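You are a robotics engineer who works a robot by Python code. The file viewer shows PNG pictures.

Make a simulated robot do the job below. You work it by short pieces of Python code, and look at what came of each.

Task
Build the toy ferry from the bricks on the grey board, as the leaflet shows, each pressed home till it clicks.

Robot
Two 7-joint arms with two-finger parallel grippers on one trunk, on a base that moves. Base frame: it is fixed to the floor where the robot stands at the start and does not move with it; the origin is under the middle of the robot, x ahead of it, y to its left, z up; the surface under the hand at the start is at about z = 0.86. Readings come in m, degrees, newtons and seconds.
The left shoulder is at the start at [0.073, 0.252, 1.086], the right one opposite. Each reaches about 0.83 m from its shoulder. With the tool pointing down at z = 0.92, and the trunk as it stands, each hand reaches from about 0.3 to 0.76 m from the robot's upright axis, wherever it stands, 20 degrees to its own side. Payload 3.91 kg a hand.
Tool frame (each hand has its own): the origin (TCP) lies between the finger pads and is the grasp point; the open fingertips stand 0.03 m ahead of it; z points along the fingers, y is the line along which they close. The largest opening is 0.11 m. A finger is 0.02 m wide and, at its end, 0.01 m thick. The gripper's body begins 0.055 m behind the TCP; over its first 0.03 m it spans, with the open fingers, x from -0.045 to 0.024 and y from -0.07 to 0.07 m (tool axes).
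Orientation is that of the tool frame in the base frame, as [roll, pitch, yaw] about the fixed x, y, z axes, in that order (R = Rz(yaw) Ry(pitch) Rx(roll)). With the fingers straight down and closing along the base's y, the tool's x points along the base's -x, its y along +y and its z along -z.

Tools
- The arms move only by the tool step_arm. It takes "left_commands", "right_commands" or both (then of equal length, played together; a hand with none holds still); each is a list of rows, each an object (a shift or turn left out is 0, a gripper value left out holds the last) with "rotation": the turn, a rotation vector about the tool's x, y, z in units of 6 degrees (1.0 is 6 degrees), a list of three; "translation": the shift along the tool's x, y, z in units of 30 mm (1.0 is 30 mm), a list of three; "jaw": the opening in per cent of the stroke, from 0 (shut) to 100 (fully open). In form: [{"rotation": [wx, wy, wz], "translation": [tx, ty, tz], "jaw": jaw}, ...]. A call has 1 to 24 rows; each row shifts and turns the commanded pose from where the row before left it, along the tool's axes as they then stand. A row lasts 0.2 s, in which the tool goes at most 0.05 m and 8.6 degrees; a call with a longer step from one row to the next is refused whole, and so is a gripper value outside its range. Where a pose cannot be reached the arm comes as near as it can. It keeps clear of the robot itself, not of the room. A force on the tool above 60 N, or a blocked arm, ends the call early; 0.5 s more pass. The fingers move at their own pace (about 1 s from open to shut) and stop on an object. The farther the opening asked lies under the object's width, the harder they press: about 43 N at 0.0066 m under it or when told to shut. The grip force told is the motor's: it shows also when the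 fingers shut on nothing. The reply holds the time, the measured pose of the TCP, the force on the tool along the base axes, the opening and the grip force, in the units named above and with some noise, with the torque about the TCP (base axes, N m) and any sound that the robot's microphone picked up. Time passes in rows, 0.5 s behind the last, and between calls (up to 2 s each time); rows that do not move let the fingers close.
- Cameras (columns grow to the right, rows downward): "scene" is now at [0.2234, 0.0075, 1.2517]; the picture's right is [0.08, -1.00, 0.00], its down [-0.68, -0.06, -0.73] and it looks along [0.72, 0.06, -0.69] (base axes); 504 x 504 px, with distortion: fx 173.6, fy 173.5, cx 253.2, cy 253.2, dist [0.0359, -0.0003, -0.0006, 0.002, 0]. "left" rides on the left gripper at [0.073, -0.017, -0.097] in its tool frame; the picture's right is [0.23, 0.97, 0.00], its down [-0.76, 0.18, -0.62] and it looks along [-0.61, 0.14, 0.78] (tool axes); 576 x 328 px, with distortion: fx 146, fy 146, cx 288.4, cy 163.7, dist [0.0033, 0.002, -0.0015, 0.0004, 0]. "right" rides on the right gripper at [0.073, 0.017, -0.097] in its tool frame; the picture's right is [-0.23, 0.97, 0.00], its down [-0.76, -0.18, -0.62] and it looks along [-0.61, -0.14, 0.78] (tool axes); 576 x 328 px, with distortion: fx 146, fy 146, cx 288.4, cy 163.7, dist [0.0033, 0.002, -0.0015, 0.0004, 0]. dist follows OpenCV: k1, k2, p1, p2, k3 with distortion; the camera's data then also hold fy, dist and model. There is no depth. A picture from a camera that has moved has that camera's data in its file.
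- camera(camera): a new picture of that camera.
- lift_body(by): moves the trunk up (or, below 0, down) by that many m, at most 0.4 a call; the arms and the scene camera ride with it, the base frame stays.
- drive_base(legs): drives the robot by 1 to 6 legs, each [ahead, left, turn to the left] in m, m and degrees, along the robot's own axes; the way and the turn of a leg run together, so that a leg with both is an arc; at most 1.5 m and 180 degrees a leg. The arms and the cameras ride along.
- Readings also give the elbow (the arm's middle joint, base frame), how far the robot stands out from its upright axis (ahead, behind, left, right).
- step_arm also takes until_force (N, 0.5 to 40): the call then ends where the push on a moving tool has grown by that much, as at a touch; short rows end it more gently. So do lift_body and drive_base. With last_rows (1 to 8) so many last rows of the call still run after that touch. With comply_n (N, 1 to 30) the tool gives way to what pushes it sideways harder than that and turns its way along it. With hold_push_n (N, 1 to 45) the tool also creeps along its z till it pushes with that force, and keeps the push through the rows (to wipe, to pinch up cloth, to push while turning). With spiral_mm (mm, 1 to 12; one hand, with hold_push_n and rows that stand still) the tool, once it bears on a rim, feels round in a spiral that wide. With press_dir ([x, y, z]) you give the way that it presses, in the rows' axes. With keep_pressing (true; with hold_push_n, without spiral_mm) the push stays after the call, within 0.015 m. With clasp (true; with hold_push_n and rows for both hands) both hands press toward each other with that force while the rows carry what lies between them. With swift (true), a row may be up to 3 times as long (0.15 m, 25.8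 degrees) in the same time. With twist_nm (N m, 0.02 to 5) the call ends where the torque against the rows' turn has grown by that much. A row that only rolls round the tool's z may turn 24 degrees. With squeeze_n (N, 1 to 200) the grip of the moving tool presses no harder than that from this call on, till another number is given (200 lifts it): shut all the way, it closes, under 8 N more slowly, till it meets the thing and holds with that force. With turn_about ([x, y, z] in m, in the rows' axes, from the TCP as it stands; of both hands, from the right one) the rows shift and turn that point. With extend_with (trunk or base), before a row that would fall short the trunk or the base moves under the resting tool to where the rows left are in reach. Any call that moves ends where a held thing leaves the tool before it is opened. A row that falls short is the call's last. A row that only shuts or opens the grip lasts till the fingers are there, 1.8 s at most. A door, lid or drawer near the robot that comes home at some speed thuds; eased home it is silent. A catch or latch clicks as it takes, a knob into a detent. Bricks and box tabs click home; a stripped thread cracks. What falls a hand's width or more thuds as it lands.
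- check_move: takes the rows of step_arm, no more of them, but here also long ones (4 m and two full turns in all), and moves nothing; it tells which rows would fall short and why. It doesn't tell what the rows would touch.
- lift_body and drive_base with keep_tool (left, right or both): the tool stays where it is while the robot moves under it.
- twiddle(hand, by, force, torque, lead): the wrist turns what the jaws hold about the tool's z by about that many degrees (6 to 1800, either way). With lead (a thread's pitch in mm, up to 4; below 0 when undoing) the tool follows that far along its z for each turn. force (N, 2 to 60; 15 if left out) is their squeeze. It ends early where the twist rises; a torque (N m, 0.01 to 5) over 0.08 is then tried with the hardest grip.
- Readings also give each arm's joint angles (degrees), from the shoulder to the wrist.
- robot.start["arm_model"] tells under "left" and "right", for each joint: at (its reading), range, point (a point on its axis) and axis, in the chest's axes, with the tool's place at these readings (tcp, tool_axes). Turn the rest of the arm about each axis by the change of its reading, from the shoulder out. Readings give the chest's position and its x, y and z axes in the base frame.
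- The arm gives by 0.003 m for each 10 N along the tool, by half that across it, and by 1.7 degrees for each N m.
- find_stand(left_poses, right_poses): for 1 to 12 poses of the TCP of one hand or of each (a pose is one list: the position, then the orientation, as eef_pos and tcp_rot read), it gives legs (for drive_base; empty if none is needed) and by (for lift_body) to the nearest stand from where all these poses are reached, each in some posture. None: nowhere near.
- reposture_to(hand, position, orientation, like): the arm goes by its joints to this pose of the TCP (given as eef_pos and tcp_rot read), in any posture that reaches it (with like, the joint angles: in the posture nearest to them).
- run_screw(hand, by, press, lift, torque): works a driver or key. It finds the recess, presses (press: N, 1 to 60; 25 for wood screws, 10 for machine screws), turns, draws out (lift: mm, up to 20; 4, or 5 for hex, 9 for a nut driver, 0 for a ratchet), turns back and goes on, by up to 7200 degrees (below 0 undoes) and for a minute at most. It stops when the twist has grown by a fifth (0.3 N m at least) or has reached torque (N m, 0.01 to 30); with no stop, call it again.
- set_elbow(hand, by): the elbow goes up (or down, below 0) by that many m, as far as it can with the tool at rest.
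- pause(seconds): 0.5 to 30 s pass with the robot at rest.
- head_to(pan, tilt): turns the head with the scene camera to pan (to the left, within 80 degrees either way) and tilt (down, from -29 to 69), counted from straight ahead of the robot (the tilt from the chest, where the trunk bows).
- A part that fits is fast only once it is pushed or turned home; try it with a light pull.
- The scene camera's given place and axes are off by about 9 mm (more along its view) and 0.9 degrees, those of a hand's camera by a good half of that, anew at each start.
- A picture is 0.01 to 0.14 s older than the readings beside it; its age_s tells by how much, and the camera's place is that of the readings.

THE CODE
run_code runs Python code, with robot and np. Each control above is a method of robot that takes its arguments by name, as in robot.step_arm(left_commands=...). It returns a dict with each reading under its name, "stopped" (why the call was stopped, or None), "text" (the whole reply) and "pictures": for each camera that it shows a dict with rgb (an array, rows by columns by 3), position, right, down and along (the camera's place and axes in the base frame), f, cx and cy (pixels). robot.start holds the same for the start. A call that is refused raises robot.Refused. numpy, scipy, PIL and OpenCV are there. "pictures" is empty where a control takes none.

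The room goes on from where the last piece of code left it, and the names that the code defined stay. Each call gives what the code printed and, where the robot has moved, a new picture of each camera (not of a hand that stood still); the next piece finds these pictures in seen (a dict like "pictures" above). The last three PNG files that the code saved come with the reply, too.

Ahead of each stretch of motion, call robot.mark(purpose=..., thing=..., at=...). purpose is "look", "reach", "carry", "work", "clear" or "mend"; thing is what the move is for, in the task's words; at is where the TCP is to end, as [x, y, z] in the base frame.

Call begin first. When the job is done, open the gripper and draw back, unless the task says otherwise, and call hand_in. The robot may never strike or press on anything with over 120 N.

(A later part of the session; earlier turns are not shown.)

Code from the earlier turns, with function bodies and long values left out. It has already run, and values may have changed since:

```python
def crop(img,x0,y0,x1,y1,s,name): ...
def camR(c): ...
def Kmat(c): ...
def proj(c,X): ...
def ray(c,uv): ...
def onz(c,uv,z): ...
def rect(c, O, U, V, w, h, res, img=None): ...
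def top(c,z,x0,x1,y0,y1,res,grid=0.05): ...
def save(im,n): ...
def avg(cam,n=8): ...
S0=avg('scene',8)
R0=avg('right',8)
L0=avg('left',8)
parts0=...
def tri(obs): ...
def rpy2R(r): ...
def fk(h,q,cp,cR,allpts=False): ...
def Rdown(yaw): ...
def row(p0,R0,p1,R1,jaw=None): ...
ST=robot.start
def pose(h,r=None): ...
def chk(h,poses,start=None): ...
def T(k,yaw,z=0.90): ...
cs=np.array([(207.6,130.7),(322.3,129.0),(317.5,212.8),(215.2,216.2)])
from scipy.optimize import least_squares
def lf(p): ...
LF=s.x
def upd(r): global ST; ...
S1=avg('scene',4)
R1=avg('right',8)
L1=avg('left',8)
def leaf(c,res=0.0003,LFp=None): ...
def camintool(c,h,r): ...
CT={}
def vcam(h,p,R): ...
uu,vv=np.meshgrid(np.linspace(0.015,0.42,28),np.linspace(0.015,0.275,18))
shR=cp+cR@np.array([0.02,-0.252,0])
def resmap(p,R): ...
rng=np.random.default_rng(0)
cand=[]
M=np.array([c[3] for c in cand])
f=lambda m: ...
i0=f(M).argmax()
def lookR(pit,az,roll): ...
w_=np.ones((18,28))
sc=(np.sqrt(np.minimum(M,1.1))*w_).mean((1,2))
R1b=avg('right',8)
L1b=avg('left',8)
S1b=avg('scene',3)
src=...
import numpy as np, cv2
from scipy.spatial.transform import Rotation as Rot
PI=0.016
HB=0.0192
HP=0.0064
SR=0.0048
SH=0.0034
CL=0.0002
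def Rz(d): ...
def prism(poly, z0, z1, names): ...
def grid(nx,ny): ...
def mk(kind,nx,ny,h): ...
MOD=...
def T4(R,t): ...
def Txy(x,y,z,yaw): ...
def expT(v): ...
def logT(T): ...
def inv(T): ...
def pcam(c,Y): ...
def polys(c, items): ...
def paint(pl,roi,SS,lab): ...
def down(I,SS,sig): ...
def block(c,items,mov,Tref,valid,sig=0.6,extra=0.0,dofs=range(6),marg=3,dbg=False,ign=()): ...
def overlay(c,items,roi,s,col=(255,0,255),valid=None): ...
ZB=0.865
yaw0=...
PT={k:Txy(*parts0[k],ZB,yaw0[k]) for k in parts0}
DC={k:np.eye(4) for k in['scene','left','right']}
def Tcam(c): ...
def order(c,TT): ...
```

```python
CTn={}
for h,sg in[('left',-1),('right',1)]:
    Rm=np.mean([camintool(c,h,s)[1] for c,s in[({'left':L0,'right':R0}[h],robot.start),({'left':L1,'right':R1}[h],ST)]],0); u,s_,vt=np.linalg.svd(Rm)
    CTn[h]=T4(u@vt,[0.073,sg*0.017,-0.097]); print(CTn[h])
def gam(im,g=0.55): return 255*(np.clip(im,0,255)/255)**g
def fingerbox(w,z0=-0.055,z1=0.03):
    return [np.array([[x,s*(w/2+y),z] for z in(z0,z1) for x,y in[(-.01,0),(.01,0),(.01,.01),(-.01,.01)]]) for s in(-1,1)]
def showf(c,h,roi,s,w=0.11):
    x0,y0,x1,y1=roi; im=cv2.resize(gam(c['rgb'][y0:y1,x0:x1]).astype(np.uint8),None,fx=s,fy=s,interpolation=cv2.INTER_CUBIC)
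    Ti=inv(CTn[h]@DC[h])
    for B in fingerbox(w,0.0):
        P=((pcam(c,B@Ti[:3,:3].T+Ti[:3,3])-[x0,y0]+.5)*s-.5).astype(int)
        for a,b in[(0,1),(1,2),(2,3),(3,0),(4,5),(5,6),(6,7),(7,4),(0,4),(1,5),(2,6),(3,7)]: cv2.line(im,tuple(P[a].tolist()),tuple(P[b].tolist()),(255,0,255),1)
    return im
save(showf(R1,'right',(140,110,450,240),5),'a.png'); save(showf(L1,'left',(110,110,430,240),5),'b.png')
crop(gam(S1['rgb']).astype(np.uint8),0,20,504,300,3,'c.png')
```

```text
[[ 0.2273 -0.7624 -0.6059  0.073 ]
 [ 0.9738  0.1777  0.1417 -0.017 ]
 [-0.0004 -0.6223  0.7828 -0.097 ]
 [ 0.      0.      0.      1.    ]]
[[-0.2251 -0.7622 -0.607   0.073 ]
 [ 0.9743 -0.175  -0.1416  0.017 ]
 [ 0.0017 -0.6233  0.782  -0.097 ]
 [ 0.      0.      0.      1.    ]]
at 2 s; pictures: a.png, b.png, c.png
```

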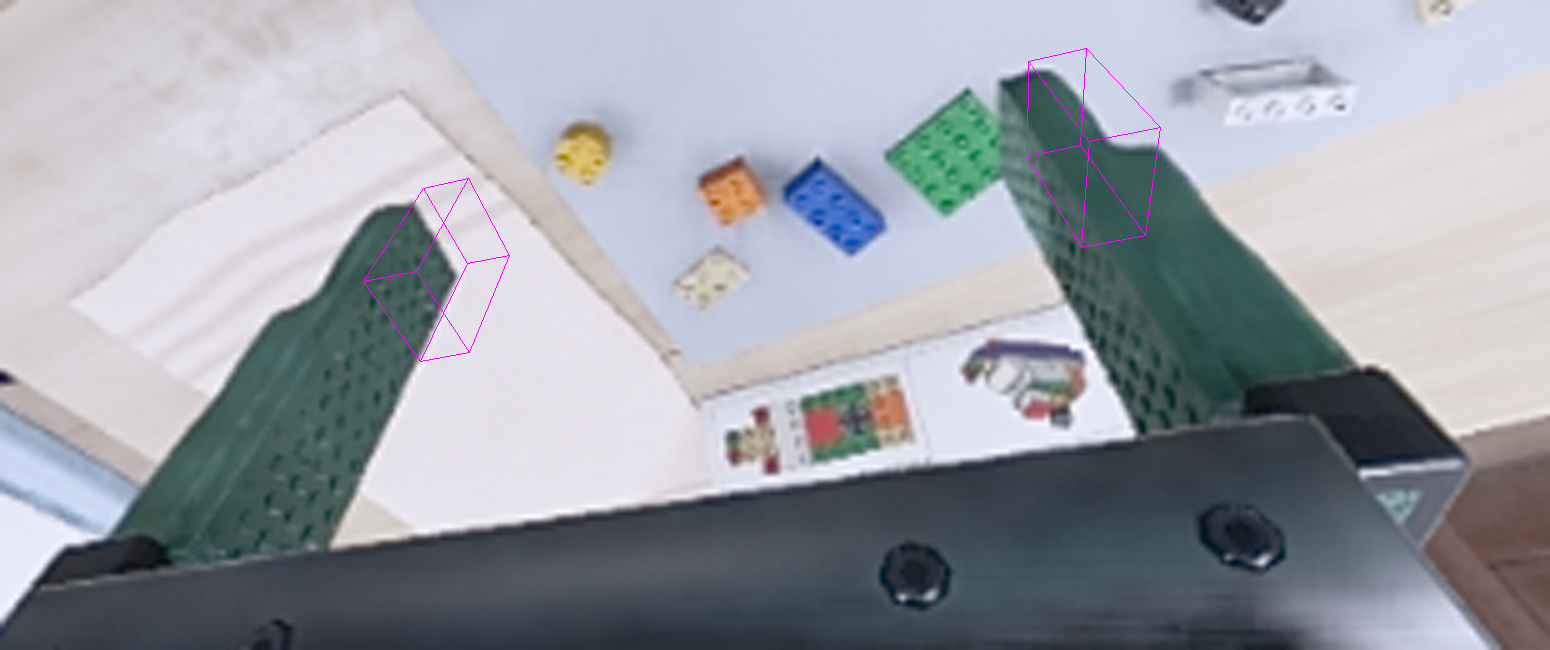

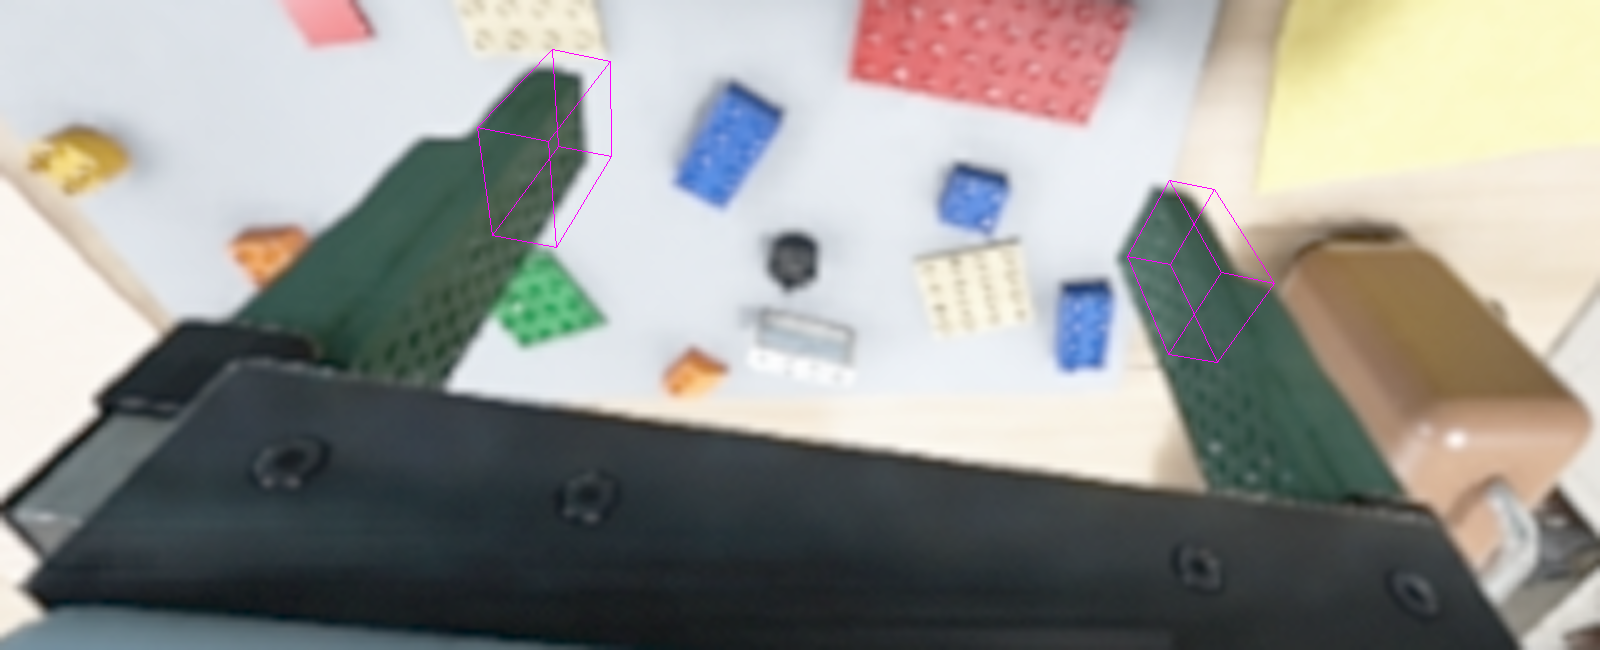

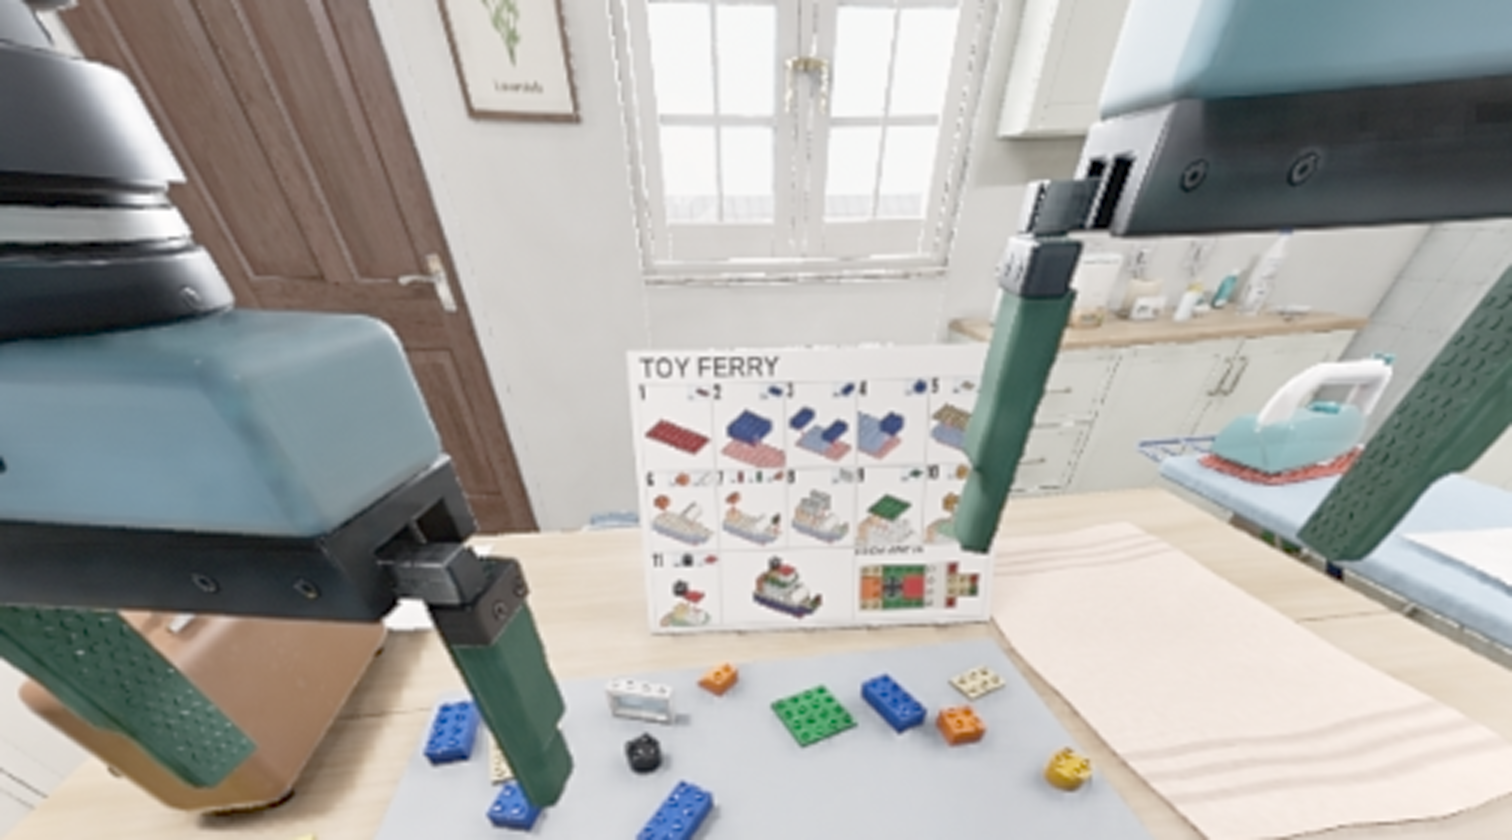

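```python
import time
SIG=dict(scene=0.6,right=0.5,left=0.85)
def hand_valid(c,w,grow=2):
    h=c['name']; m=np.ones(c['rgb'].shape[:2],np.uint8); Ti=inv(CTn[h]@DC[h]); o=np.zeros_like(m)
    Bs=[]
    for s in(-1,1):
        Bs.append([[x,s*(w/2+y),z] for z in(0.0,0.03) for x in(-.0102,.0102) for y in(0,.0095)])
        Bs.append([[x,s*(w/2+y),z] for z,xx,yy in((0.007,.0105,.0165),(-0.056,.012,.02)) for x in(-xx,xx) for y in(0,yy)])
    for B in Bs:
        P=pcam(c,np.array(B)@Ti[:3,:3].T+Ti[:3,3]); cv2.fillConvexPoly(o,cv2.convexHull(np.round(P*16).astype(np.int32)),1,8,4)
    body={'right':[(60,328),(105,268),(148,220),(400,192),(392,183),(418,181),(436,200),(448,250),(576,300),(576,328)],'left':[(0,328),(108,212),(128,186),(146,172),(172,174),(175,182),(400,208),(440,260),(540,328)]}[h]
    cv2.fillPoly(o,[np.array(body)],1)
    o=cv2.dilate(o,np.ones((2*grow+1,)*2,np.uint8)); m[o>0]=0; m[:1]=0; m[-1:]=0
    return m
def scene_valid(c,polys_):
    m=np.ones(c['rgb'].shape[:2],np.uint8)
    for p in polys_: cv2.fillPoly(m,[np.array(p)],0)
    return m
TIP={'right':[((1,1),(140+1001.5/5-.5,110+80/5-.5)),((-1,1),(140+1000/5-.5,110+168/5-.5)),((1,-1),(140+415/5-.5,110+203/5-.5)),((-1,-1),(140+456/5-.5,110+277/5-.5))],
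     'left':[((1,-1),(110+581/5-.5,110+74/5-.5)),((-1,-1),(110+586/5-.5,110+160/5-.5)),((1,1),(110+1155/5-.5,110+188/5-.5)),((-1,1),(110+1119/5-.5,110+258/5-.5))]}
CAMK={'right':R1,'left':L1}
def tipres(h,D,xw=0.01,zt=0.03,dw=0):
    Ti=inv(CTn[h]@D); return np.concatenate([pcam(CAMK[h],Ti[:3,:3]@[sx*xw,sy*(0.0549+dw),zt]+Ti[:3,3])-uv for (sx,sy),uv in TIP[h]])
for h in TIP:
    s=least_squares(lambda v:np.r_[tipres(h,expT(v))/0.5,v[:3]/0.004,v[3:]/0.007],np.zeros(6)); DC[h]=expT(s.x); print(h,s.x,s.fun[:8]*.5)
fing=[(140,185),(172,195),(192,245),(194,282),(184,294),(170,287),(128,215)]
for c in(S0,S1): c['valid']=scene_valid(c,[fing])
for c in(R0,R1,L0,L1): c['valid']=hand_valid(c,0.11)
def fit1(c,TT,mov,Tf,dofs=(0,1,5),sched=(2.5,2.5,1.5,1.5,.8,0,0),ign=(),marg=3,prior=None):
    """fit the frame Tf (world) that carries the parts mov; returns the world correction D, last block"""
    D=np.eye(4); dofs=list(dofs); b=None; Ti=inv(Tcam(c)); tot=np.zeros(6)
    for ex in sched:
        T2={k:(D@T if k in mov else T) for k,T in TT.items()}
        b=block(c,order(c,T2),mov,Ti@D@Tf,c['valid'],SIG[c['name']],ex,dofs,marg=marg,ign=ign)
        if b is None: return None,None
        Pm=np.diag(1/np.array([.003,.003,.003,.1,.1,.1])**2); H=(b['H']+Pm); g=b['g'].copy()
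        if prior is not None: H=H+np.diag(1/np.array(prior)**2); g-=tot/np.array(prior)**2
        v=np.zeros(6); v[dofs]=np.linalg.solve(H[np.ix_(dofs,dofs)],g[dofs])*(1.5 if ex>0 else 1.15)
        v*=min(1,0.004/max(np.abs(v[:3]).max(),1e-9),0.12/max(np.abs(v[3:]).max(),1e-9)); tot+=v
        D=D@Tf@expT(v)@inv(Tf)
    b['last']=v
    return D,b
def xyy(T): return np.array([T[0,3]*1e3,T[1,3]*1e3,T[2,3]*1e3,np.degrees(np.arctan2(T[1,0],T[0,0]))])
t0=time.time(); MEAS=[]
VIEWS=[S0,S1,R0,R1,L0,L1]
for vi,c in enumerate(VIEWS):
    c['fit']={}
    for k in PT:
        D,b=fit1(c,PT,[k],PT[k],sched=(3,3,2.5,1.5,1.5,.8,0,0))
        if D is not None and b['frac']>0.8: c['fit'][k]=D@PT[k]
print(time.time()-t0)
for k in PT: print(k.ljust(4),*[np.round(xyy(c['fit'][k])[[0,1,3]],1) if k in c['fit'] else '        -          ' for c in VIEWS])
```

```text
right [ 0.0068 -0.0046  0.0076  0.0001  0.0068  0.0048] [-0.4222 -0.8708  0.1108  1.2611 -0.4612 -0.6759  1.0035  0.3214]
left [ 0.0038 -0.002   0.0029 -0.0031 -0.0011  0.0068] [ 0.2983 -1.0953  0.1288  0.9604  0.2733 -0.6253 -0.7369  0.9102]
52.65444874763489
red          -           [483.6 249.9  90.8] [479.7 248.5  90.3] [480.4 248.2  90.2] [481.5 244.5  90.6] [480.6 243.5  91.1]
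bA   [410.1 176.3  61.8] [406.3 176.   62.6] [404.9 176.3  62. ]         -           [407.9 171.8  62.4] [407.4 172.9  63.7]
bB   [569.6 129.2 -23. ] [566.  128.1 -22.7] [559.4 128.4 -23. ] [560.7 128.  -24.1] [563.8 126.6 -21.7] [562.2 126.  -22.4]
bC           -                   -           [643.  361.5  16.9] [643.4 360.4  16.7]         -           [641.9 356.8  18.1]
bD   [731.3 -66.1  33.8] [727.4 -67.1  33.5] [714.2 -62.6  33.8] [714.7 -62.5  33.8]         -                   -          
b22          -                   -           [563.2 264.8  -4.7] [563.8 264.3  -5.2] [566.3 262.2  -1. ] [564.4 260.9  -2. ]
tA   [507.8  25.8  11.6] [504.1  24.6  11.9] [498.9  27.7  11.5] [499.7  28.   11.3]         -           [502.4  26.8  11.6]
tB           -                   -           [633.1 287.4  25.7] [633.5 286.9  25.8] [635.  285.3  27.2] [632.8 283.9  26.1]
t23  [ 778. -163.  -57.] [ 774.1 -164.4  -56.9] [ 757.9 -157.   -57.2] [ 758.3 -156.6  -56.1]         -                   -          
o22  [ 703.6 -128.6   18.2] [ 699.7 -130.    17.9] [ 686.4 -123.    18.3] [ 687.3 -123.1   17.2]         -                   -          
ws   [ 444.7 -133.3 -166.6] [ 459.  -132.7 -171.4] [ 453.7 -125.  -171.7] [ 454.6 -124.3 -171.5] [ 457.8 -137.5  172. ] [ 459.1 -123.5 -173.3]
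rr   [403.3  78.8   4.8] [399.7  78.6 -31.2] [397.3  78.6  -7.2]         -           [402.1  76.9  39.3] [400.5  78.7  14.6]
gr   [ 515.9 -131.4  -23.7] [ 511.9 -132.4   12.9] [ 505.  -124.8   19.5] [ 505.6 -124.8   22.6] [ 512.4 -125.5    3.3] [ 511.5 -125.5   18.9]
os   [754.2 120.4 164.5] [753.8 119.9 151.9]         -                   -                   -                   -          
wA   [698.4 185.4  90.5] [696.8 189.2  84.3]         -           [685.7 180.5  86.8]         -           [686.7 185.9  85.1]
wB   [ 513.3 -230.6   91.8] [ 505.7 -223.9   85.6] [ 503.9 -224.3   91. ] [ 504.1 -220.7   92.5] [ 508.6 -229.1  104.9] [ 506.2 -227.1  106.2]
gp   [714.4  15.8  33.2] [710.6  14.7  32.4]         -           [699.   17.2  32. ]         -                   -          
yr   [ 653.6 -212.9    2.8] [ 649.6 -213.6   43.2] [ 637.8 -204.2   -8.2] [ 638.9 -203.8  -45.4]         -           [ 644.5 -202.3   41.6]
w22  [424.   12.1  58.4] [422.6  13.5  58. ] [418.2  15.3  59.1] [419.8  17.   58.4]         -           [423.2  16.2  56. ]
kr   [640.3 175.   26.4] [636.6 173.5 -42.9] [628.2 172.7  16.5] [628.1 172.  -45.4] [633.  171.6  -6.6] [629.5 170.4  41.6]
rt   [540.9 -68.4  18.2] [537.2 -69.5  18.7] [529.7 -64.2  18.9] [530.3 -63.9  18.5]         -           [534.5 -64.7  19.5]
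at 2 s; pictures: none, as the robot has not moved
```

```python
def mkmeas(c,key,TT,mov,Tf,ign=(),flo=0.12):
    """store the pose of frame Tf in camera c, with its information matrix"""
    Tr=inv(Tcam(c))@Tf
    b=block(c,order(c,TT),mov,Tr,c['valid'],SIG[c['name']],0,range(6),ign=ign)
    if b is None: return None
    dist=np.linalg.norm(Tr[:3,3]); px=dist/c['f']
    H=b['H']/6; Pm=np.diag(1/np.array([.003,.003,.003,.08,.08,.08])**2)
    v=np.linalg.solve(H+Pm,b['g']/6)
    C=np.linalg.inv(H+np.diag(1/np.array([.1,.1,.1,1,1,1])**2)); d=-Tr[:3,:3].T@Tr[:3,3]/dist
    C[:3,:3]+=np.eye(3)*(flo*px)**2+np.outer(d,d)*(dist*0.025)**2; C[3:,3:]+=np.diag([.03,.03,.008])**2
    return dict(c=c,key=key,T=Tr@expT(v),W=np.linalg.cholesky(np.linalg.inv(C)).T)
from scipy.sparse import lil_matrix
FIXP={}
def BA(MEAS,X,verbose=True,sp=0.0007,sr=0.0012):
    """X: key->world pose (on the board or at a height over it)"""
    global ZB,DC,TIPP
    cams=['scene','left','right']; vs=[]; 
    for m in MEAS:
        if not any(m['c'] is v for v in vs): vs.append(m['c'])
    ks=sorted({m['key'] for m in MEAS}); vi=[[m['c'] is v for v in vs].index(True) for m in MEAS]; ki=[ks.index(m['key']) for m in MEAS]
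    oV=21; oK=oV+6*len(vs); N=oK+3*len(ks)
    x0=np.zeros(N); 
    for i,n in enumerate(cams): x0[6*i:6*i+6]=logT(DC[n])
    x0[18:21]=[ZB,0.009,0.03]; dz={k:X[k][2,3]-ZB for k in ks}
    for i,k in enumerate(ks): q=xyy(X[k]); x0[oK+3*i:oK+3*i+3]=[q[0]/1e3,q[1]/1e3,np.radians(q[3])]
    T0=[v.get('T0',T4(camR(v),v['position'])) for v in vs]; cn=[cams.index(v['name']) for v in vs]
    def res(x):
        Ds=[expT(x[6*i:6*i+6]) for i in range(3)]; Ti=[inv(T0[j]@expT(x[oV+6*j:oV+6*j+6])@Ds[cn[j]]) for j in range(len(vs))]
        Tk=[Txy(x[oK+3*i],x[oK+3*i+1],x[18]+dz[k],np.degrees(x[oK+3*i+2])) for i,k in enumerate(ks)]
        E=np.array([inv(m['T'])@Ti[a]@Tk[b] for m,a,b in zip(MEAS,vi,ki)]); e=np.c_[E[:,:3,3],Rot.from_matrix(E[:,:3,:3]).as_rotvec()]
        r=np.einsum('nij,nj->ni',Ws,e); nr=np.linalg.norm(r,axis=1,keepdims=True); r=r/(1+(nr/4)**2)**0.35
        pr=[x[0:3]/.006,x[3:6]/.01,x[6:9]/.004,x[9:12]/.006,x[12:15]/.004,x[15:18]/.006,[(x[18]-ZPRI[0])/ZPRI[1],(x[19]-.009)/.001,(x[20]-.03)/.0007]]
        pr+=[(x[oV:oK].reshape(-1,6)/np.array([[sp]*3+[sr]*3])/np.array([v.get('sc',1) for v in vs])[:,None]).ravel(),tipres('left',Ds[1],x[19],x[20])/.5,tipres('right',Ds[2],x[19],x[20])/.5]
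        return np.concatenate([r.ravel()]+pr)
    Ws=np.array([m['W'] for m in MEAS])
    for m,W in zip(MEAS,Ws):
        if m['key'][:2] in('rr','gr','yr','kr'): W[:,5]=0
    x=x0.copy(); lam=1e-3
    for it in range(12):
        r=res(x); J=np.stack([(res(x+np.eye(N)[i]*1e-6)-r)/1e-6 for i in range(N)],1); H=J.T@J+np.eye(N)*10
        dx=-np.linalg.solve(H,J.T@r); x+=dx
        if np.abs(dx[:21]).max()<2e-5: break
    sd=np.sqrt(np.diag(np.linalg.inv(H))); r=res(x)
    for i,n in enumerate(cams): DC[n]=expT(x[6*i:6*i+6])
    ZB=x[18]
    for i,k in enumerate(ks): X[k]=Txy(x[oK+3*i],x[oK+3*i+1],ZB+dz[k],np.degrees(x[oK+3*i+2]))
    for j,v in enumerate(vs): v['dv']=x[oV+6*j:oV+6*j+6]
    if verbose:
        for i,n in enumerate(cams): print(n,np.round(x[6*i:6*i+6]*1e3,1),'sd',np.round(sd[6*i:6*i+6]*1e3,1))
        print('ZB,tip',x[18:21],sd[18:21],'it',it,'median meas res',np.median(np.linalg.norm(r[:6*len(MEAS)].reshape(-1,6),axis=1)),'tips',np.round(r[-16:]*.5,1))
        for v in vs: print(v['name'],np.round(v['dv']*1e3,1),end='; ')
        print()
ZPRI=[0.865,0.01]
MEAS=[]
for c in VIEWS:
    for k,T in c['fit'].items():
        if k in('wA','wB','ws','os'): continue
        m=mkmeas(c,k,{**PT,k:T},[k],T)
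        if m: MEAS.append(m)
print(len(MEAS)); BA(MEAS,PT)
for k in PT: PT[k][2,3]=ZB; print(k,np.round(xyy(PT[k]),1))
```

```text
79
scene [-33.6 -60.5  24.3  65.9  67.8 113.4] sd [5.6 5.3 5.9 9.4 9.  6.2]
left [ 4.5 -0.9  3.1  4.4 -4.6 -3.3] sd [1.  1.  0.8 5.7 5.6 3.4]
right [ 3.3 -5.   7.  -4.8 29.9  1.1] sd [0.9 0.9 0.8 5.6 5.4 3.3]
ZB,tip [0.8192 0.009  0.0298] [0.0083 0.0002 0.0007] it 11 median meas res 42.64604854605588 tips [ 0.5 -0.7  0.1 -0.5 -0.   0.8 -0.3  0.8 -0.2  0.6 -0.1  0.6 -0.1 -0.4  0.2 -0.9]
scene [-0.2 -0.4  0.1  0.5  0.5  0.9]; scene [-0.2 -0.4  0.2  0.5  0.7  0.7]; right [ 0.3 -0.1 -0.2 -0.2  0.7 -0.2]; right [ 0.2 -0.2 -0.2 -0.1  0.7 -0.5]; left [ 0.  -0.2 -0.   0.1  0.  -0.3]; left [-0.3 -0.5 -0.2  0.5 -0.3 -0.9]; 
red [4604.6 -868.5  819.2   97.1]
bA [ 1227.9 -1271.1   819.2    99.3]
bB [674.1  57.4 819.2 -24.4]
bC [ 2081.9 -1372.6   819.2    20.4]
bD [ 5858.  -4127.    819.2    34.9]
b22 [805.7 208.9 819.2 -28. ]
tA [-2453.7 -9210.4   819.2     6.7]
tB [ 3190.6 -6447.7   819.2    31.7]
t23 [ 2046.  -6824.2   819.2   -58.6]
o22 [ 4597.9 -4528.4   819.2    18.9]
ws [ 455.  -135.   819.2 -173. ]
rr [ -115.9 -8714.1   819.2     4.6]
gr [ 1107.  -1648.8   819.2     4.7]
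os [750.  115.  819.2 140. ]
wA [695.  185.  819.2  84. ]
wB [ 510.  -235.   819.2   92. ]
gp [ -193.2 -6257.3   819.2    29.1]
yr [  181.3 -6734.2   819.2     1.1]
w22 [ -701.8 -8644.4   819.2    51.4]
kr [ 2989.2 -3159.1   819.2     6.3]
rt [  850.4 -7855.6   819.2    19.2]
at 2 s; pictures: none, as the robot has not moved
```

```python
def BA(MEAS,X,verbose=True,sp=0.0007,sr=0.0012):
    global ZB,DC
    cams=['scene','left','right']; vs=[]
    for m in MEAS:
        if not any(m['c'] is v for v in vs): vs.append(m['c'])
    ks=sorted({m['key'] for m in MEAS}); vi=np.array([[m['c'] is v for v in vs].index(True) for m in MEAS]); ki=np.array([ks.index(m['key']) for m in MEAS])
    oV=21; oK=oV+6*len(vs); N=oK+3*len(ks); x=np.zeros(N)
    for i,n in enumerate(cams): x[6*i:6*i+6]=logT(DC[n])
    x[18:21]=[ZB,0.009,0.03]; dz=np.array([X[k][2,3]-ZB for k in ks])
    for i,k in enumerate(ks): q=xyy(X[k]); x[oK+3*i:oK+3*i+3]=[q[0]/1e3,q[1]/1e3,np.radians(q[3])]
    T0=np.array([T4(camR(v),v['position']) for v in vs]); cn=np.array([cams.index(v['name']) for v in vs])
    Ws=np.array([m['W'] for m in MEAS]); Tm=np.array([inv(m['T']) for m in MEAS]); rnd=np.array([m['key'][:2] in('rr','gr','yr','kr') for m in MEAS])
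    Tpos=np.array([m['T'] for m in MEAS]); vsc=np.array([v.get('sc',1) for v in vs])[:,None]
    def ex(v):
        T=np.tile(np.eye(4),(len(v),1,1)); T[:,:3,:3]=Rot.from_rotvec(v[:,3:]).as_matrix(); T[:,:3,3]=v[:,:3]; return T
    def res(x):
        Ds=ex(x[:18].reshape(3,6)); Ti=np.linalg.inv(T0@ex(x[oV:oK].reshape(-1,6))@Ds[cn]); q=x[oK:].reshape(-1,3)
        Tk=ex(np.c_[q[:,:2],x[18]+dz,0*dz,0*dz,q[:,2]])
        E=Tm@Ti[vi]@Tk[ki]; e=np.c_[E[:,:3,3],Rot.from_matrix(E[:,:3,:3]).as_rotvec()]
        e[rnd,3:]=0
        r=np.einsum('nij,nj->ni',Ws,e)
        pr=[x[0:3]/.006,x[3:6]/.01,x[6:9]/.004,x[9:12]/.006,x[12:15]/.004,x[15:18]/.006,[(x[18]-ZPRI[0])/ZPRI[1],(x[19]-.009)/.001,(x[20]-.03)/.0007]]
        pr+=[(x[oV:oK].reshape(-1,6)/np.array([[sp]*3+[sr]*3])/vsc).ravel(),tipres('left',Ds[1],x[19],x[20])/.5,tipres('right',Ds[2],x[19],x[20])/.5]
        return np.concatenate([r.ravel()]+pr)
    n6=6*len(MEAS)
    for it in range(25):
        r=res(x); nr=np.linalg.norm(r[:n6].reshape(-1,6),axis=1); w=np.ones(len(r)); w[:n6]=np.repeat(1/np.sqrt(1+(nr/max(3.5,np.median(nr)))**2),6)
        J=np.stack([(res(x+np.eye(N)[i]*1e-6)-r)/1e-6 for i in range(N)],1)*w[:,None]; H=J.T@J+np.eye(N)*10
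        dx=-np.linalg.solve(H,J.T@(r*w)); x+=dx
        if np.abs(dx[:21]).max()<3e-5: break
    sd=np.sqrt(np.diag(np.linalg.inv(H))); r=res(x)
    for i,n in enumerate(cams): DC[n]=expT(x[6*i:6*i+6])
    ZB=x[18]
    for i,k in enumerate(ks): X[k]=Txy(x[oK+3*i],x[oK+3*i+1],ZB+dz[i],np.degrees(x[oK+3*i+2]))
    for j,v in enumerate(vs): v['dv']=x[oV+6*j:oV+6*j+6]
    for m,n_ in zip(MEAS,nr): m['res']=n_
    if verbose:
        for i,n in enumerate(cams): print(n,np.round(x[6*i:6*i+6]*1e3,1),'sd',np.round(sd[6*i:6*i+6]*1e3,1))
        print('ZB,tip',x[18:21],sd[18:21],'it',it,'median res %.1f'%np.median(nr),'tips',np.round(r[-16:]*.5,1))
        for v in vs[-8:]: print(v['name'],np.round(v['dv']*1e3,1),end='; ')
        print()
ZB=0.865; DC={k:np.eye(4) for k in DC}
PT={k:Txy(*parts0[k],ZB,yaw0[k]) for k in parts0}
for k in PT:
    for c in(S1,R0,R1):
        if k in c['fit']: PT[k]=c['fit'][k].copy(); break
BA(MEAS,PT)
for k in PT: PT[k][2,3]=ZB; print(k,np.round(xyy(PT[k]),1))
```

```text
scene [-0.8  5.3  9.5 -4.2  3.  -1.9] sd [1.2 1.3 1.  2.5 2.5 2.1]
left [ 4.7 -0.8  2.6  1.9 -7.3 12.4] sd [0.4 0.6 0.8 2.7 2.3 2. ]
right [ 7.8 -5.4  7.9 -7.6  1.6 -2.3] sd [0.4 0.6 0.7 2.6 2.2 2. ]
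ZB,tip [0.8644 0.009  0.0295] [0.0012 0.0002 0.0007] it 6 median res 1.4 tips [ 0.2  0.2  0.   0.3 -0.2 -0.2 -0.2 -0.2 -0.   0.3  0.4  0.5 -0.3 -0.3  0.2 -1. ]
scene [-0.1  0.1 -0.3 -0.2  0.2  0.3]; scene [ 0.1 -0.   0.5  0.1 -0.1 -0.3]; right [ 0.3  0.3  0.6 -0.4 -0.7  0.2]; right [-0.3  0.2 -0.2 -0.3  0.7 -0.9]; left [ 0.6 -0.7 -0.   0.7 -0.3  1.1]; left [-0.3  0.3 -0.4 -0.5  0.1 -0.4]; 
red [480.9 242.9 864.4  90.6]
bA [406.5 171.5 864.4  62.1]
bB [561.1 124.7 864.4 -22.7]
bC [642.4 354.6 864.4  17.5]
bD [717.7 -64.9 864.4  33.7]
b22 [564.3 259.5 864.4  -4.1]
tA [501.3  24.6 864.4  11.7]
tB [633.3 282.1 864.4  26.2]
t23 [ 763.3 -159.4  864.4  -56.8]
o22 [ 691.1 -125.6  864.4   18.2]
ws [ 459.  -132.7  864.4 -171.4]
rr [399.8  76.4 864.4 -31.2]
gr [ 508.9 -128.   864.4   12.9]
os [753.8 119.9 864.4 151.9]
wA [696.8 189.2 864.4  84.3]
wB [ 505.7 -223.9  864.4   85.6]
gp [701.2  14.7 864.4  32.4]
yr [ 643.2 -207.5  864.4   43.2]
w22 [421.7  13.4 864.4  58. ]
kr [629.4 168.5 864.4 -42.9]
rt [533.1 -67.1 864.4  18.8]
at 2 s; pictures: none, as the robot has not moved
```

```python
def cc(c):
    T=Tcam(c); d=dict(c); d['position']=T[:3,3]; d['right'],d['down'],d['along']=T[:3,:3].T; return d
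def lf(p):
    O=np.array([p[0],p[1],p[6] if len(p)>6 else 0.862]); U=np.array([np.sin(p[2]),-np.cos(p[2]),0]); N=np.array([np.cos(p[2]),np.sin(p[2]),0]); V=N*np.sin(p[3])+np.array([0,0,np.cos(p[3])])
    return O,U,V,np.array([O+V*p[5],O+V*p[5]+U*p[4],O+U*p[4],O])
s=least_squares(lambda p:np.r_[(proj(cc(S0),lf(p)[3])-cs).ravel(),proj(cc(R1),lf(p)[3][2])-[140+699/5-.5,110+404/5-.5],(p[6]-0.862)/.002],np.r_[LF,0.862]); LF=s.x; print(LF,np.degrees(LF[2:4]),s.fun); O,U,V,C=lf(LF); Nn=np.cross(U,V); print(C)
def path(p0,R0,way,vmax=0.035,wmax=7.0,nmin=2,r=0.03):
    """way: list of (p,R); returns list of (p,R) along a rounded path, eased in and out"""
    Ps=[np.asarray(p0,float)]+[np.asarray(w[0],float) for w in way]; Rs=[R0]+[w[1] for w in way]
    rv=[w[2] if len(w)>2 else Rot.from_matrix(Rs[i].T@Rs[i+1]).as_rotvec() for i,w in enumerate(way)]
    L=np.array([max(np.linalg.norm(Ps[i+1]-Ps[i])/vmax,np.degrees(np.linalg.norm(rv[i]))/wmax,1e-3) for i in range(len(way))]); cum=np.r_[0,np.cumsum(L)]
    def at(s):
        i=min(np.searchsorted(cum,s,'right')-1,len(L)-1); f=(s-cum[i])/L[i]
        return Ps[i]+f*(Ps[i+1]-Ps[i]),Rs[i]@Rot.from_rotvec(rv[i]*f).as_matrix()
    n=max(nmin,int(np.ceil(cum[-1]+1.0))); v=np.ones(n); v[0]=0.55; v[-1]=0.45
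    if n==1: v[:]=1
    s=np.cumsum(v)/v.sum()*cum[-1]; out=[]
    for j,q in enumerate(s):
        p,R=at(q); hw=min(0.7,q,cum[-1]-q)
        if hw>1e-6 and len(way)>1: p=np.mean([at(q+d*hw)[0] for d in(-1,-.5,0,.5,1)],0)
        out.append((p,R))
    return out
def rows_of(p,R,pts,jaw=None):
    rows=[]
    for i,(p1,R1) in enumerate(pts):
        j=None if jaw is None else (jaw[i] if np.ndim(jaw) else jaw)
        rows.append(row(p,R,p1,R1,j)); p,R=p1,R1
    return rows
CMD={h:pose(h) for h in['left','right']}
pL=np.array([0.835,0.058,1.072]); RL=lookR(41,25,3)
Tc=T4(RL,pL)@CTn['right']@DC['right']; CT['right']=((CTn['right']@DC['right'])[:3,3],(CTn['right']@DC['right'])[:3,:3])
GP=O+uu[...,None]*U+vv[...,None]*V
print(np.round(resmap(pL,RL)[::-2,::2],2))
tips=np.array([pL+0.03*RL[:,2]+s*0.065*RL[:,1] for s in(-1,1)]); print('clear',(tips-O)@Nn)
pts=path(*CMD['right'],[(pL,RL)]); print(len(pts)); print(robot.check_move(right_commands=rows_of(*CMD['right'],pts))['text'])
```

```text
[0.8273 0.2109 0.1556 0.5305 0.4222 0.2993 0.8618] [ 8.9157 30.3953] [ 0.0262  0.0747  0.0069 -0.0788 -0.3611 -0.5747 -0.0297 -0.0022 -0.4552 -0.375  -0.0757]
[[ 0.9769  0.2344  1.12  ]
 [ 1.0423 -0.1827  1.12  ]
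 [ 0.8927 -0.2062  0.8618]
 [ 0.8273  0.2109  0.8618]]
[[0.44 0.45 0.47 0.48 0.5  0.51 0.53 0.54 0.   0.   0.   0.6  0.61 0.63]
 [0.47 0.48 0.5  0.52 0.53 0.55 0.56 0.58 0.   0.   0.62 0.64 0.66 0.68]
 [0.   0.52 0.53 0.55 0.57 0.59 0.61 0.   0.   0.65 0.67 0.69 0.71 0.74]
 [0.   0.55 0.57 0.59 0.62 0.64 0.65 0.67 0.69 0.7  0.72 0.75 0.77 0.8 ]
 [0.   0.59 0.61 0.63 0.66 0.68 0.7  0.72 0.74 0.76 0.78 0.81 0.84 0.88]
 [0.6  0.62 0.65 0.68 0.7  0.73 0.75 0.77 0.8  0.82 0.85 0.88 0.92 0.97]
 [0.64 0.67 0.69 0.72 0.75 0.78 0.81 0.83 0.86 0.89 0.93 0.97 1.02 1.08]
 [0.68 0.71 0.74 0.77 0.81 0.84 0.87 0.9  0.94 0.98 1.02 1.07 1.14 0.  ]
 [0.73 0.77 0.8  0.83 0.87 0.9  0.94 0.98 1.03 1.08 1.14 0.   0.   0.  ]]
clear [0.0759 0.109 ]
12
every row is in reach
at 2 s; pictures: scene
```

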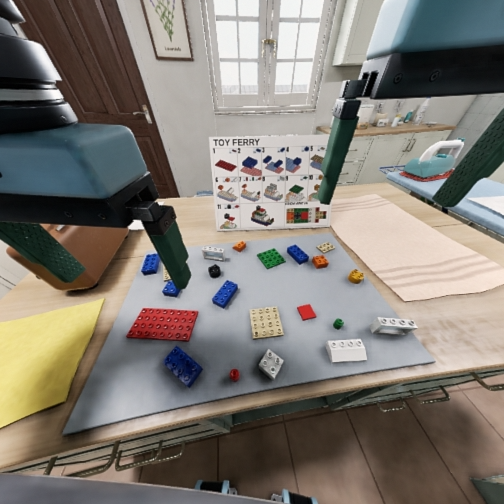

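```python
w_=np.ones((18,28)); w_[:6]=0.12; w_[11:,5:22]=2.5; w_[:,:1]=0.3
def score(q):
    pit,az,roll,dy,dz=q; R=lookR(pit,az,roll); d=np.array([1,dy,dz]); p=shR+d/np.linalg.norm(d)*0.62+0.19*R[:,2]
    tips=np.array([p+0.03*R[:,2]+s*0.065*R[:,1] for s in(-1,1)])
    if ((tips-O)@Nn).min()<0.045: return -1,p,R
    return (np.sqrt(np.minimum(resmap(p,R),0.9))*w_).mean(),p,R
q=np.array([58,31,-4,0.4,0.2]); b=score(q)[0]
for i in range(2500):
    q2=q+rng.normal(size=5)*[4,4,4,.04,.04]*rng.uniform(0.2,2); q2[2]=np.clip(q2[2],-20,20); q2[0]=min(q2[0],66)
    s2=score(q2)[0]
    if s2>b: q,b=q2,s2
_,pL,RL=score(q); print(q,pL); print(np.round(resmap(pL,RL)[::-2,::2],2))
pts=path(*CMD['right'],[(pL,RL)]); ck=robot.check_move(right_commands=rows_of(*CMD['right'],pts)); print(ck['text'])
HIST=[]
def run(h,pts,jaw=None,check=True,**kw):
    rows=rows_of(*CMD[h],pts,jaw)
    if check:
        ck=robot.check_move(**{h+'_commands':rows})
        if not ck.get('every row is in reach') and 'every row is in reach' not in ck['text']: raise RuntimeError(ck['text'])
    r=upd(robot.step_arm(**{h+'_commands':rows},**kw)); CMD[h]=pts[-1]; HIST.append((h,r['text'])); rep(h,r); return r
def rep(h,r):
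    p,R=pose(h,r); extra=[l for l in r['text'].split('\n') if not any(l.startswith(a) for a in('left_','right_','clock','trunk','robot x','stands','chest','head'))]
    print(h,'t',r['clock'],'p',np.round(p*1e3,1),'err',np.round((p-CMD[h][0])*1e3,1),np.round(Rot.from_matrix(R@CMD[h][1].T).as_rotvec(degrees=True),2),'F',r[h+'_ft_force'],'M',r[h+'_moment'],'w',r[h+'_grip_width'],'g',r[h+'_grasp_force'],'| stopped:',r['stopped'],extra)
def shot(n,k=8):
    c=avg(n,k); c['name']=n; c.pop('all')
    if n!='scene': c['w']=ST[n+'_grip_width']; c['valid']=hand_valid(c,c['w']); c['cmd']=T4(CMD[n][1],CMD[n][0]); c['meas']=T4(pose(n)[1],pose(n)[0])
    else: c['valid']=np.ones((504,504),np.uint8)
    return c
robot.mark(purpose='look',thing='the leaflet',at=pL.tolist())
r=run('right',pts); print(r['text'])
```

```text
[48.3366 26.0261 -1.8477  0.3605  0.3509] [0.855  0.0403 1.1532]
[[0.   0.49 0.51 0.53 0.54 0.56 0.57 0.58 0.58 0.59 0.6  0.61 0.62 0.64]
 [0.51 0.53 0.55 0.57 0.59 0.61 0.62 0.63 0.64 0.65 0.66 0.67 0.68 0.7 ]
 [0.56 0.58 0.6  0.62 0.64 0.66 0.67 0.68 0.7  0.71 0.72 0.74 0.76 0.78]
 [0.6  0.63 0.65 0.67 0.69 0.71 0.73 0.75 0.76 0.78 0.8  0.82 0.84 0.87]
 [0.66 0.68 0.71 0.73 0.75 0.78 0.8  0.82 0.84 0.87 0.89 0.92 0.95 0.99]
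 [0.72 0.75 0.77 0.8  0.83 0.86 0.88 0.91 0.94 0.97 1.   1.04 1.09 1.14]
 [0.   0.   0.   0.   0.   0.   0.   0.   0.   0.   0.   0.   0.   0.  ]
 [0.   0.   0.   0.   0.   0.   0.   0.   0.   0.   0.   0.   0.   0.  ]
 [0.   0.   0.   0.   0.   0.   0.   0.   0.   0.   0.   0.   0.   0.  ]]
every row is in reach
right t 4.5 p [ 854.8   40.4 1154. ] err [-0.2  0.1  0.8] [-0.03  0.1   0.47] F [-0.3, 0.4, -0.1] M [0.02, 0.01, -0.01] w 0.11 g 0.1 | stopped: None ["right joints allow a turn about the tool's z of: [340.0, -10.0]"]
clock: 4.5
left_eef_pos: [0.4308, 0.1825, 1.122]
left_tcp_rot: [-180.0, 0.0, -180.0]
left_ft_force: [0.8, 0.5, -0.2]
left_moment: [0.01, -0.02, -0.02]
left_grip_width: 0.1098
left_grasp_force: 0.1
left_joint angles: [138.7, 37.4, -63.0, 123.0, 124.7, -111.6, 95.9]
left_elbow: [0.4378, 0.4611, 1.185]
right_eef_pos: [0.8548, 0.0404, 1.154]
right_tcp_rot: [177.9, 48.2, -156.3]
right_ft_force: [-0.3, 0.4, -0.1]
right_moment: [0.02, 0.01, -0.01]
right_grip_width: 0.11
right_grasp_force: 0.1
right_joint angles: [137.3, 0.7, -81.2, 41.0, -99.1, 61.7, -161.0]
right_elbow: [0.4903, -0.1944, 1.1818]
right joints allow a turn about the tool's z of: [340.0, -10.0]
trunk travel left (down, up): [-0.35, 0.164]
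robot x, y, heading: [0.0984, 0.0281, -0.2]
stands out: [0.808, 0.307, 0.507, 0.309]
chest position: [0.1552, 0.0304, 1.0938]
chest axes: [[0.8584, -0.0001, -0.513], [0.0, 1.0, -0.0001], [0.513, 0.0001, 0.8584]]
head pan, tilt: [4.7, 43.4]
at 4 s; pictures: scene, right
```

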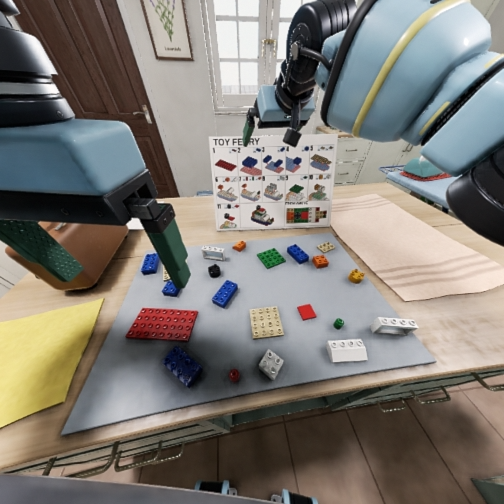

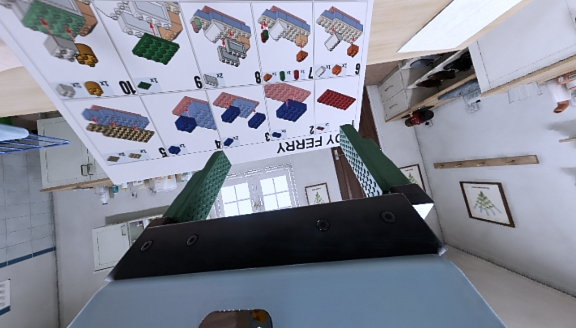

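```python
R2=shot('right',16); S2=shot('scene',3)
print(logT(inv(R2['cmd']@CTn['right'])@T4(camR(R2),R2['position']))*1e3, logT(inv(R2['meas']@CTn['right'])@T4(camR(R2),R2['position']))*1e3)
def panel(c,u0,u1,v0,v1,res,g=0.8):
    O,U,V,C=lf(LF); im=rect(cc(c),C[0]+U*u0-V*v0,U,-V,u1-u0,v1-v0,res); return gam(im,g)
save(panel(R2,-0.01,0.43,-0.01,0.31,0.0003),'a.png')
save(panel(R2,0.0,0.26,0.025,0.125,0.00017),'b.png')
save(panel(R2,0.17,0.43,0.025,0.125,0.00017),'c.png')
```

```text
[-0.8594  0.1803 -1.5559  3.3155  5.771  -0.5229] [-0.1844 -0.988  -1.3458 -0.0364 -1.931  -0.0185]
at 4 s; pictures: a.png, b.png, c.png
```

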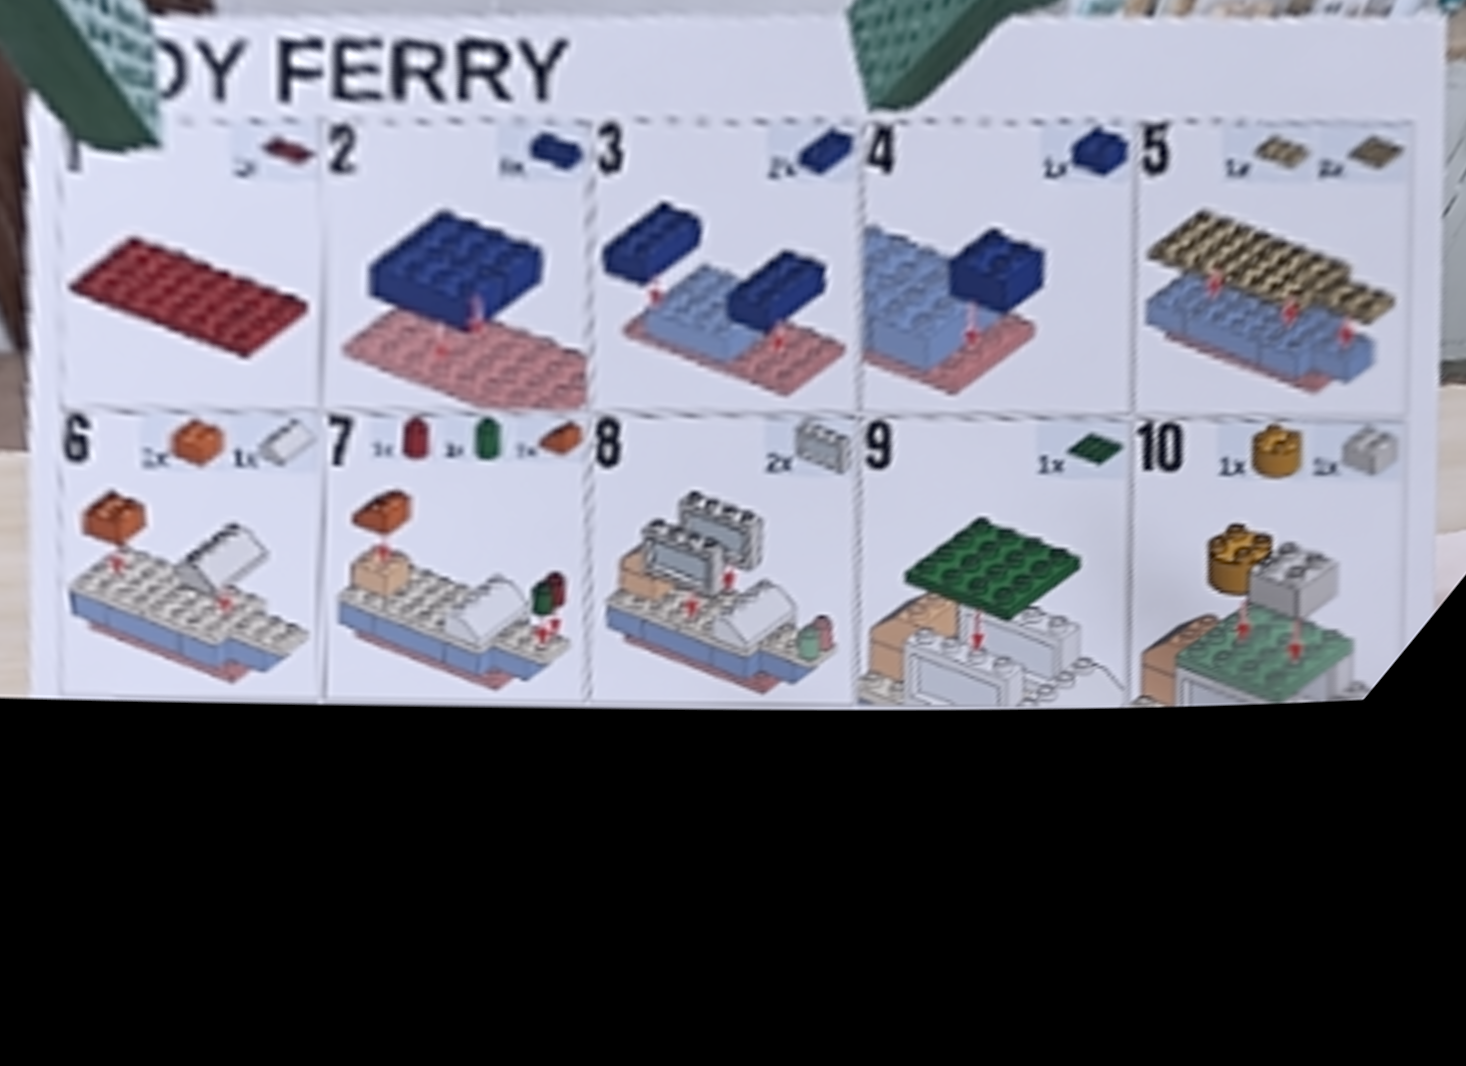

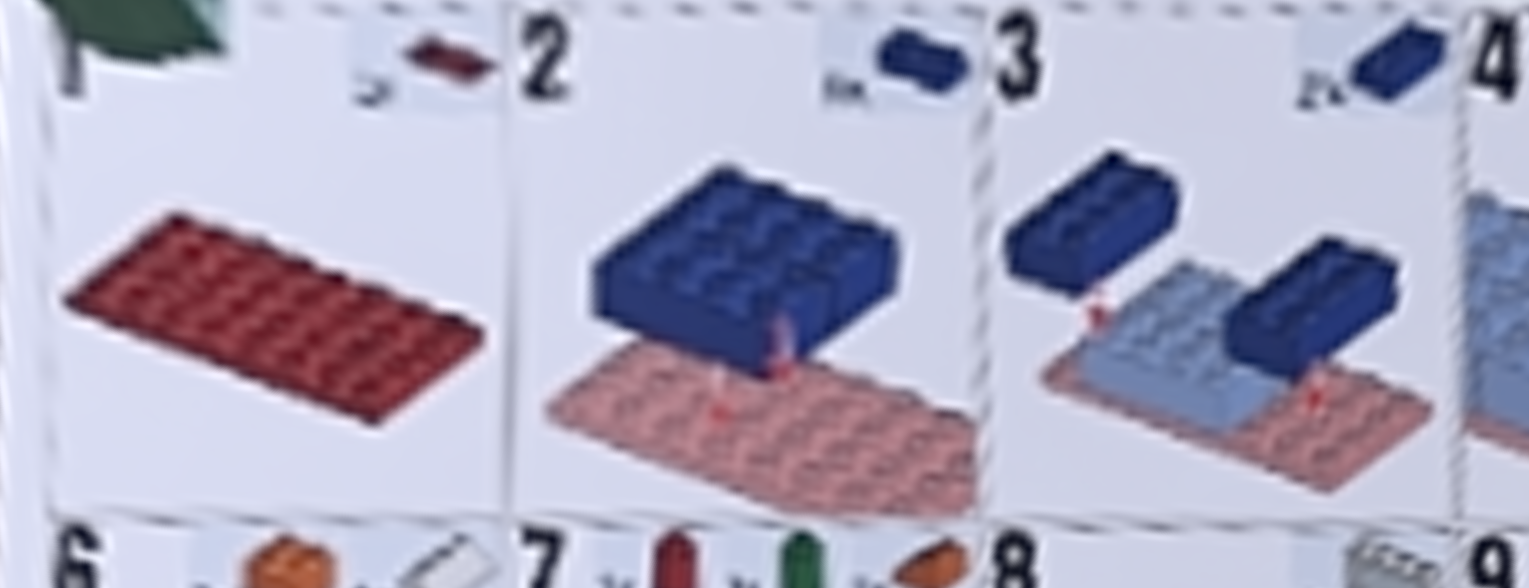

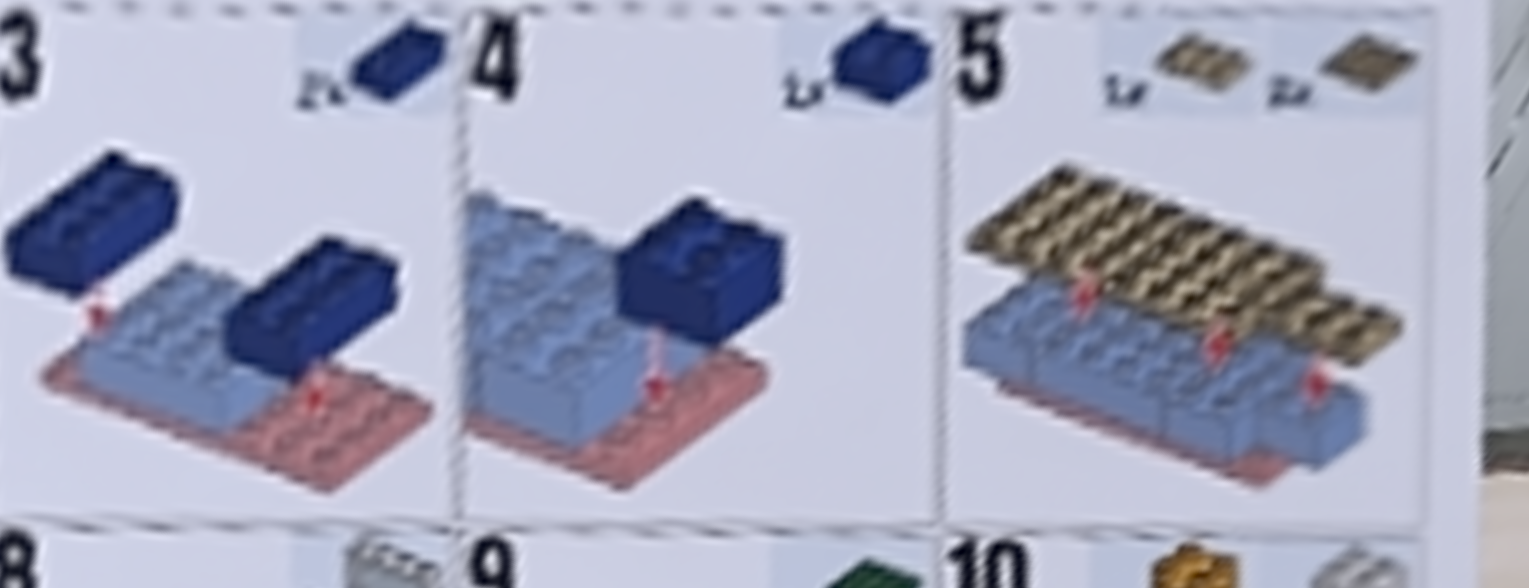

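```python
save(panel(R2,0.0,0.25,0.11,0.205,0.00016,1.2),'a.png')
save(panel(R2,0.165,0.415,0.11,0.205,0.00016,1.2),'b.png')
save(np.vstack([panel(S2,0.0,0.43,0.195,0.30,0.00028,1),panel(R1,0.0,0.43,0.195,0.30,0.00028,1)]),'c.png')
```

```text
at 4 s; pictures: a.png, b.png, c.png
```

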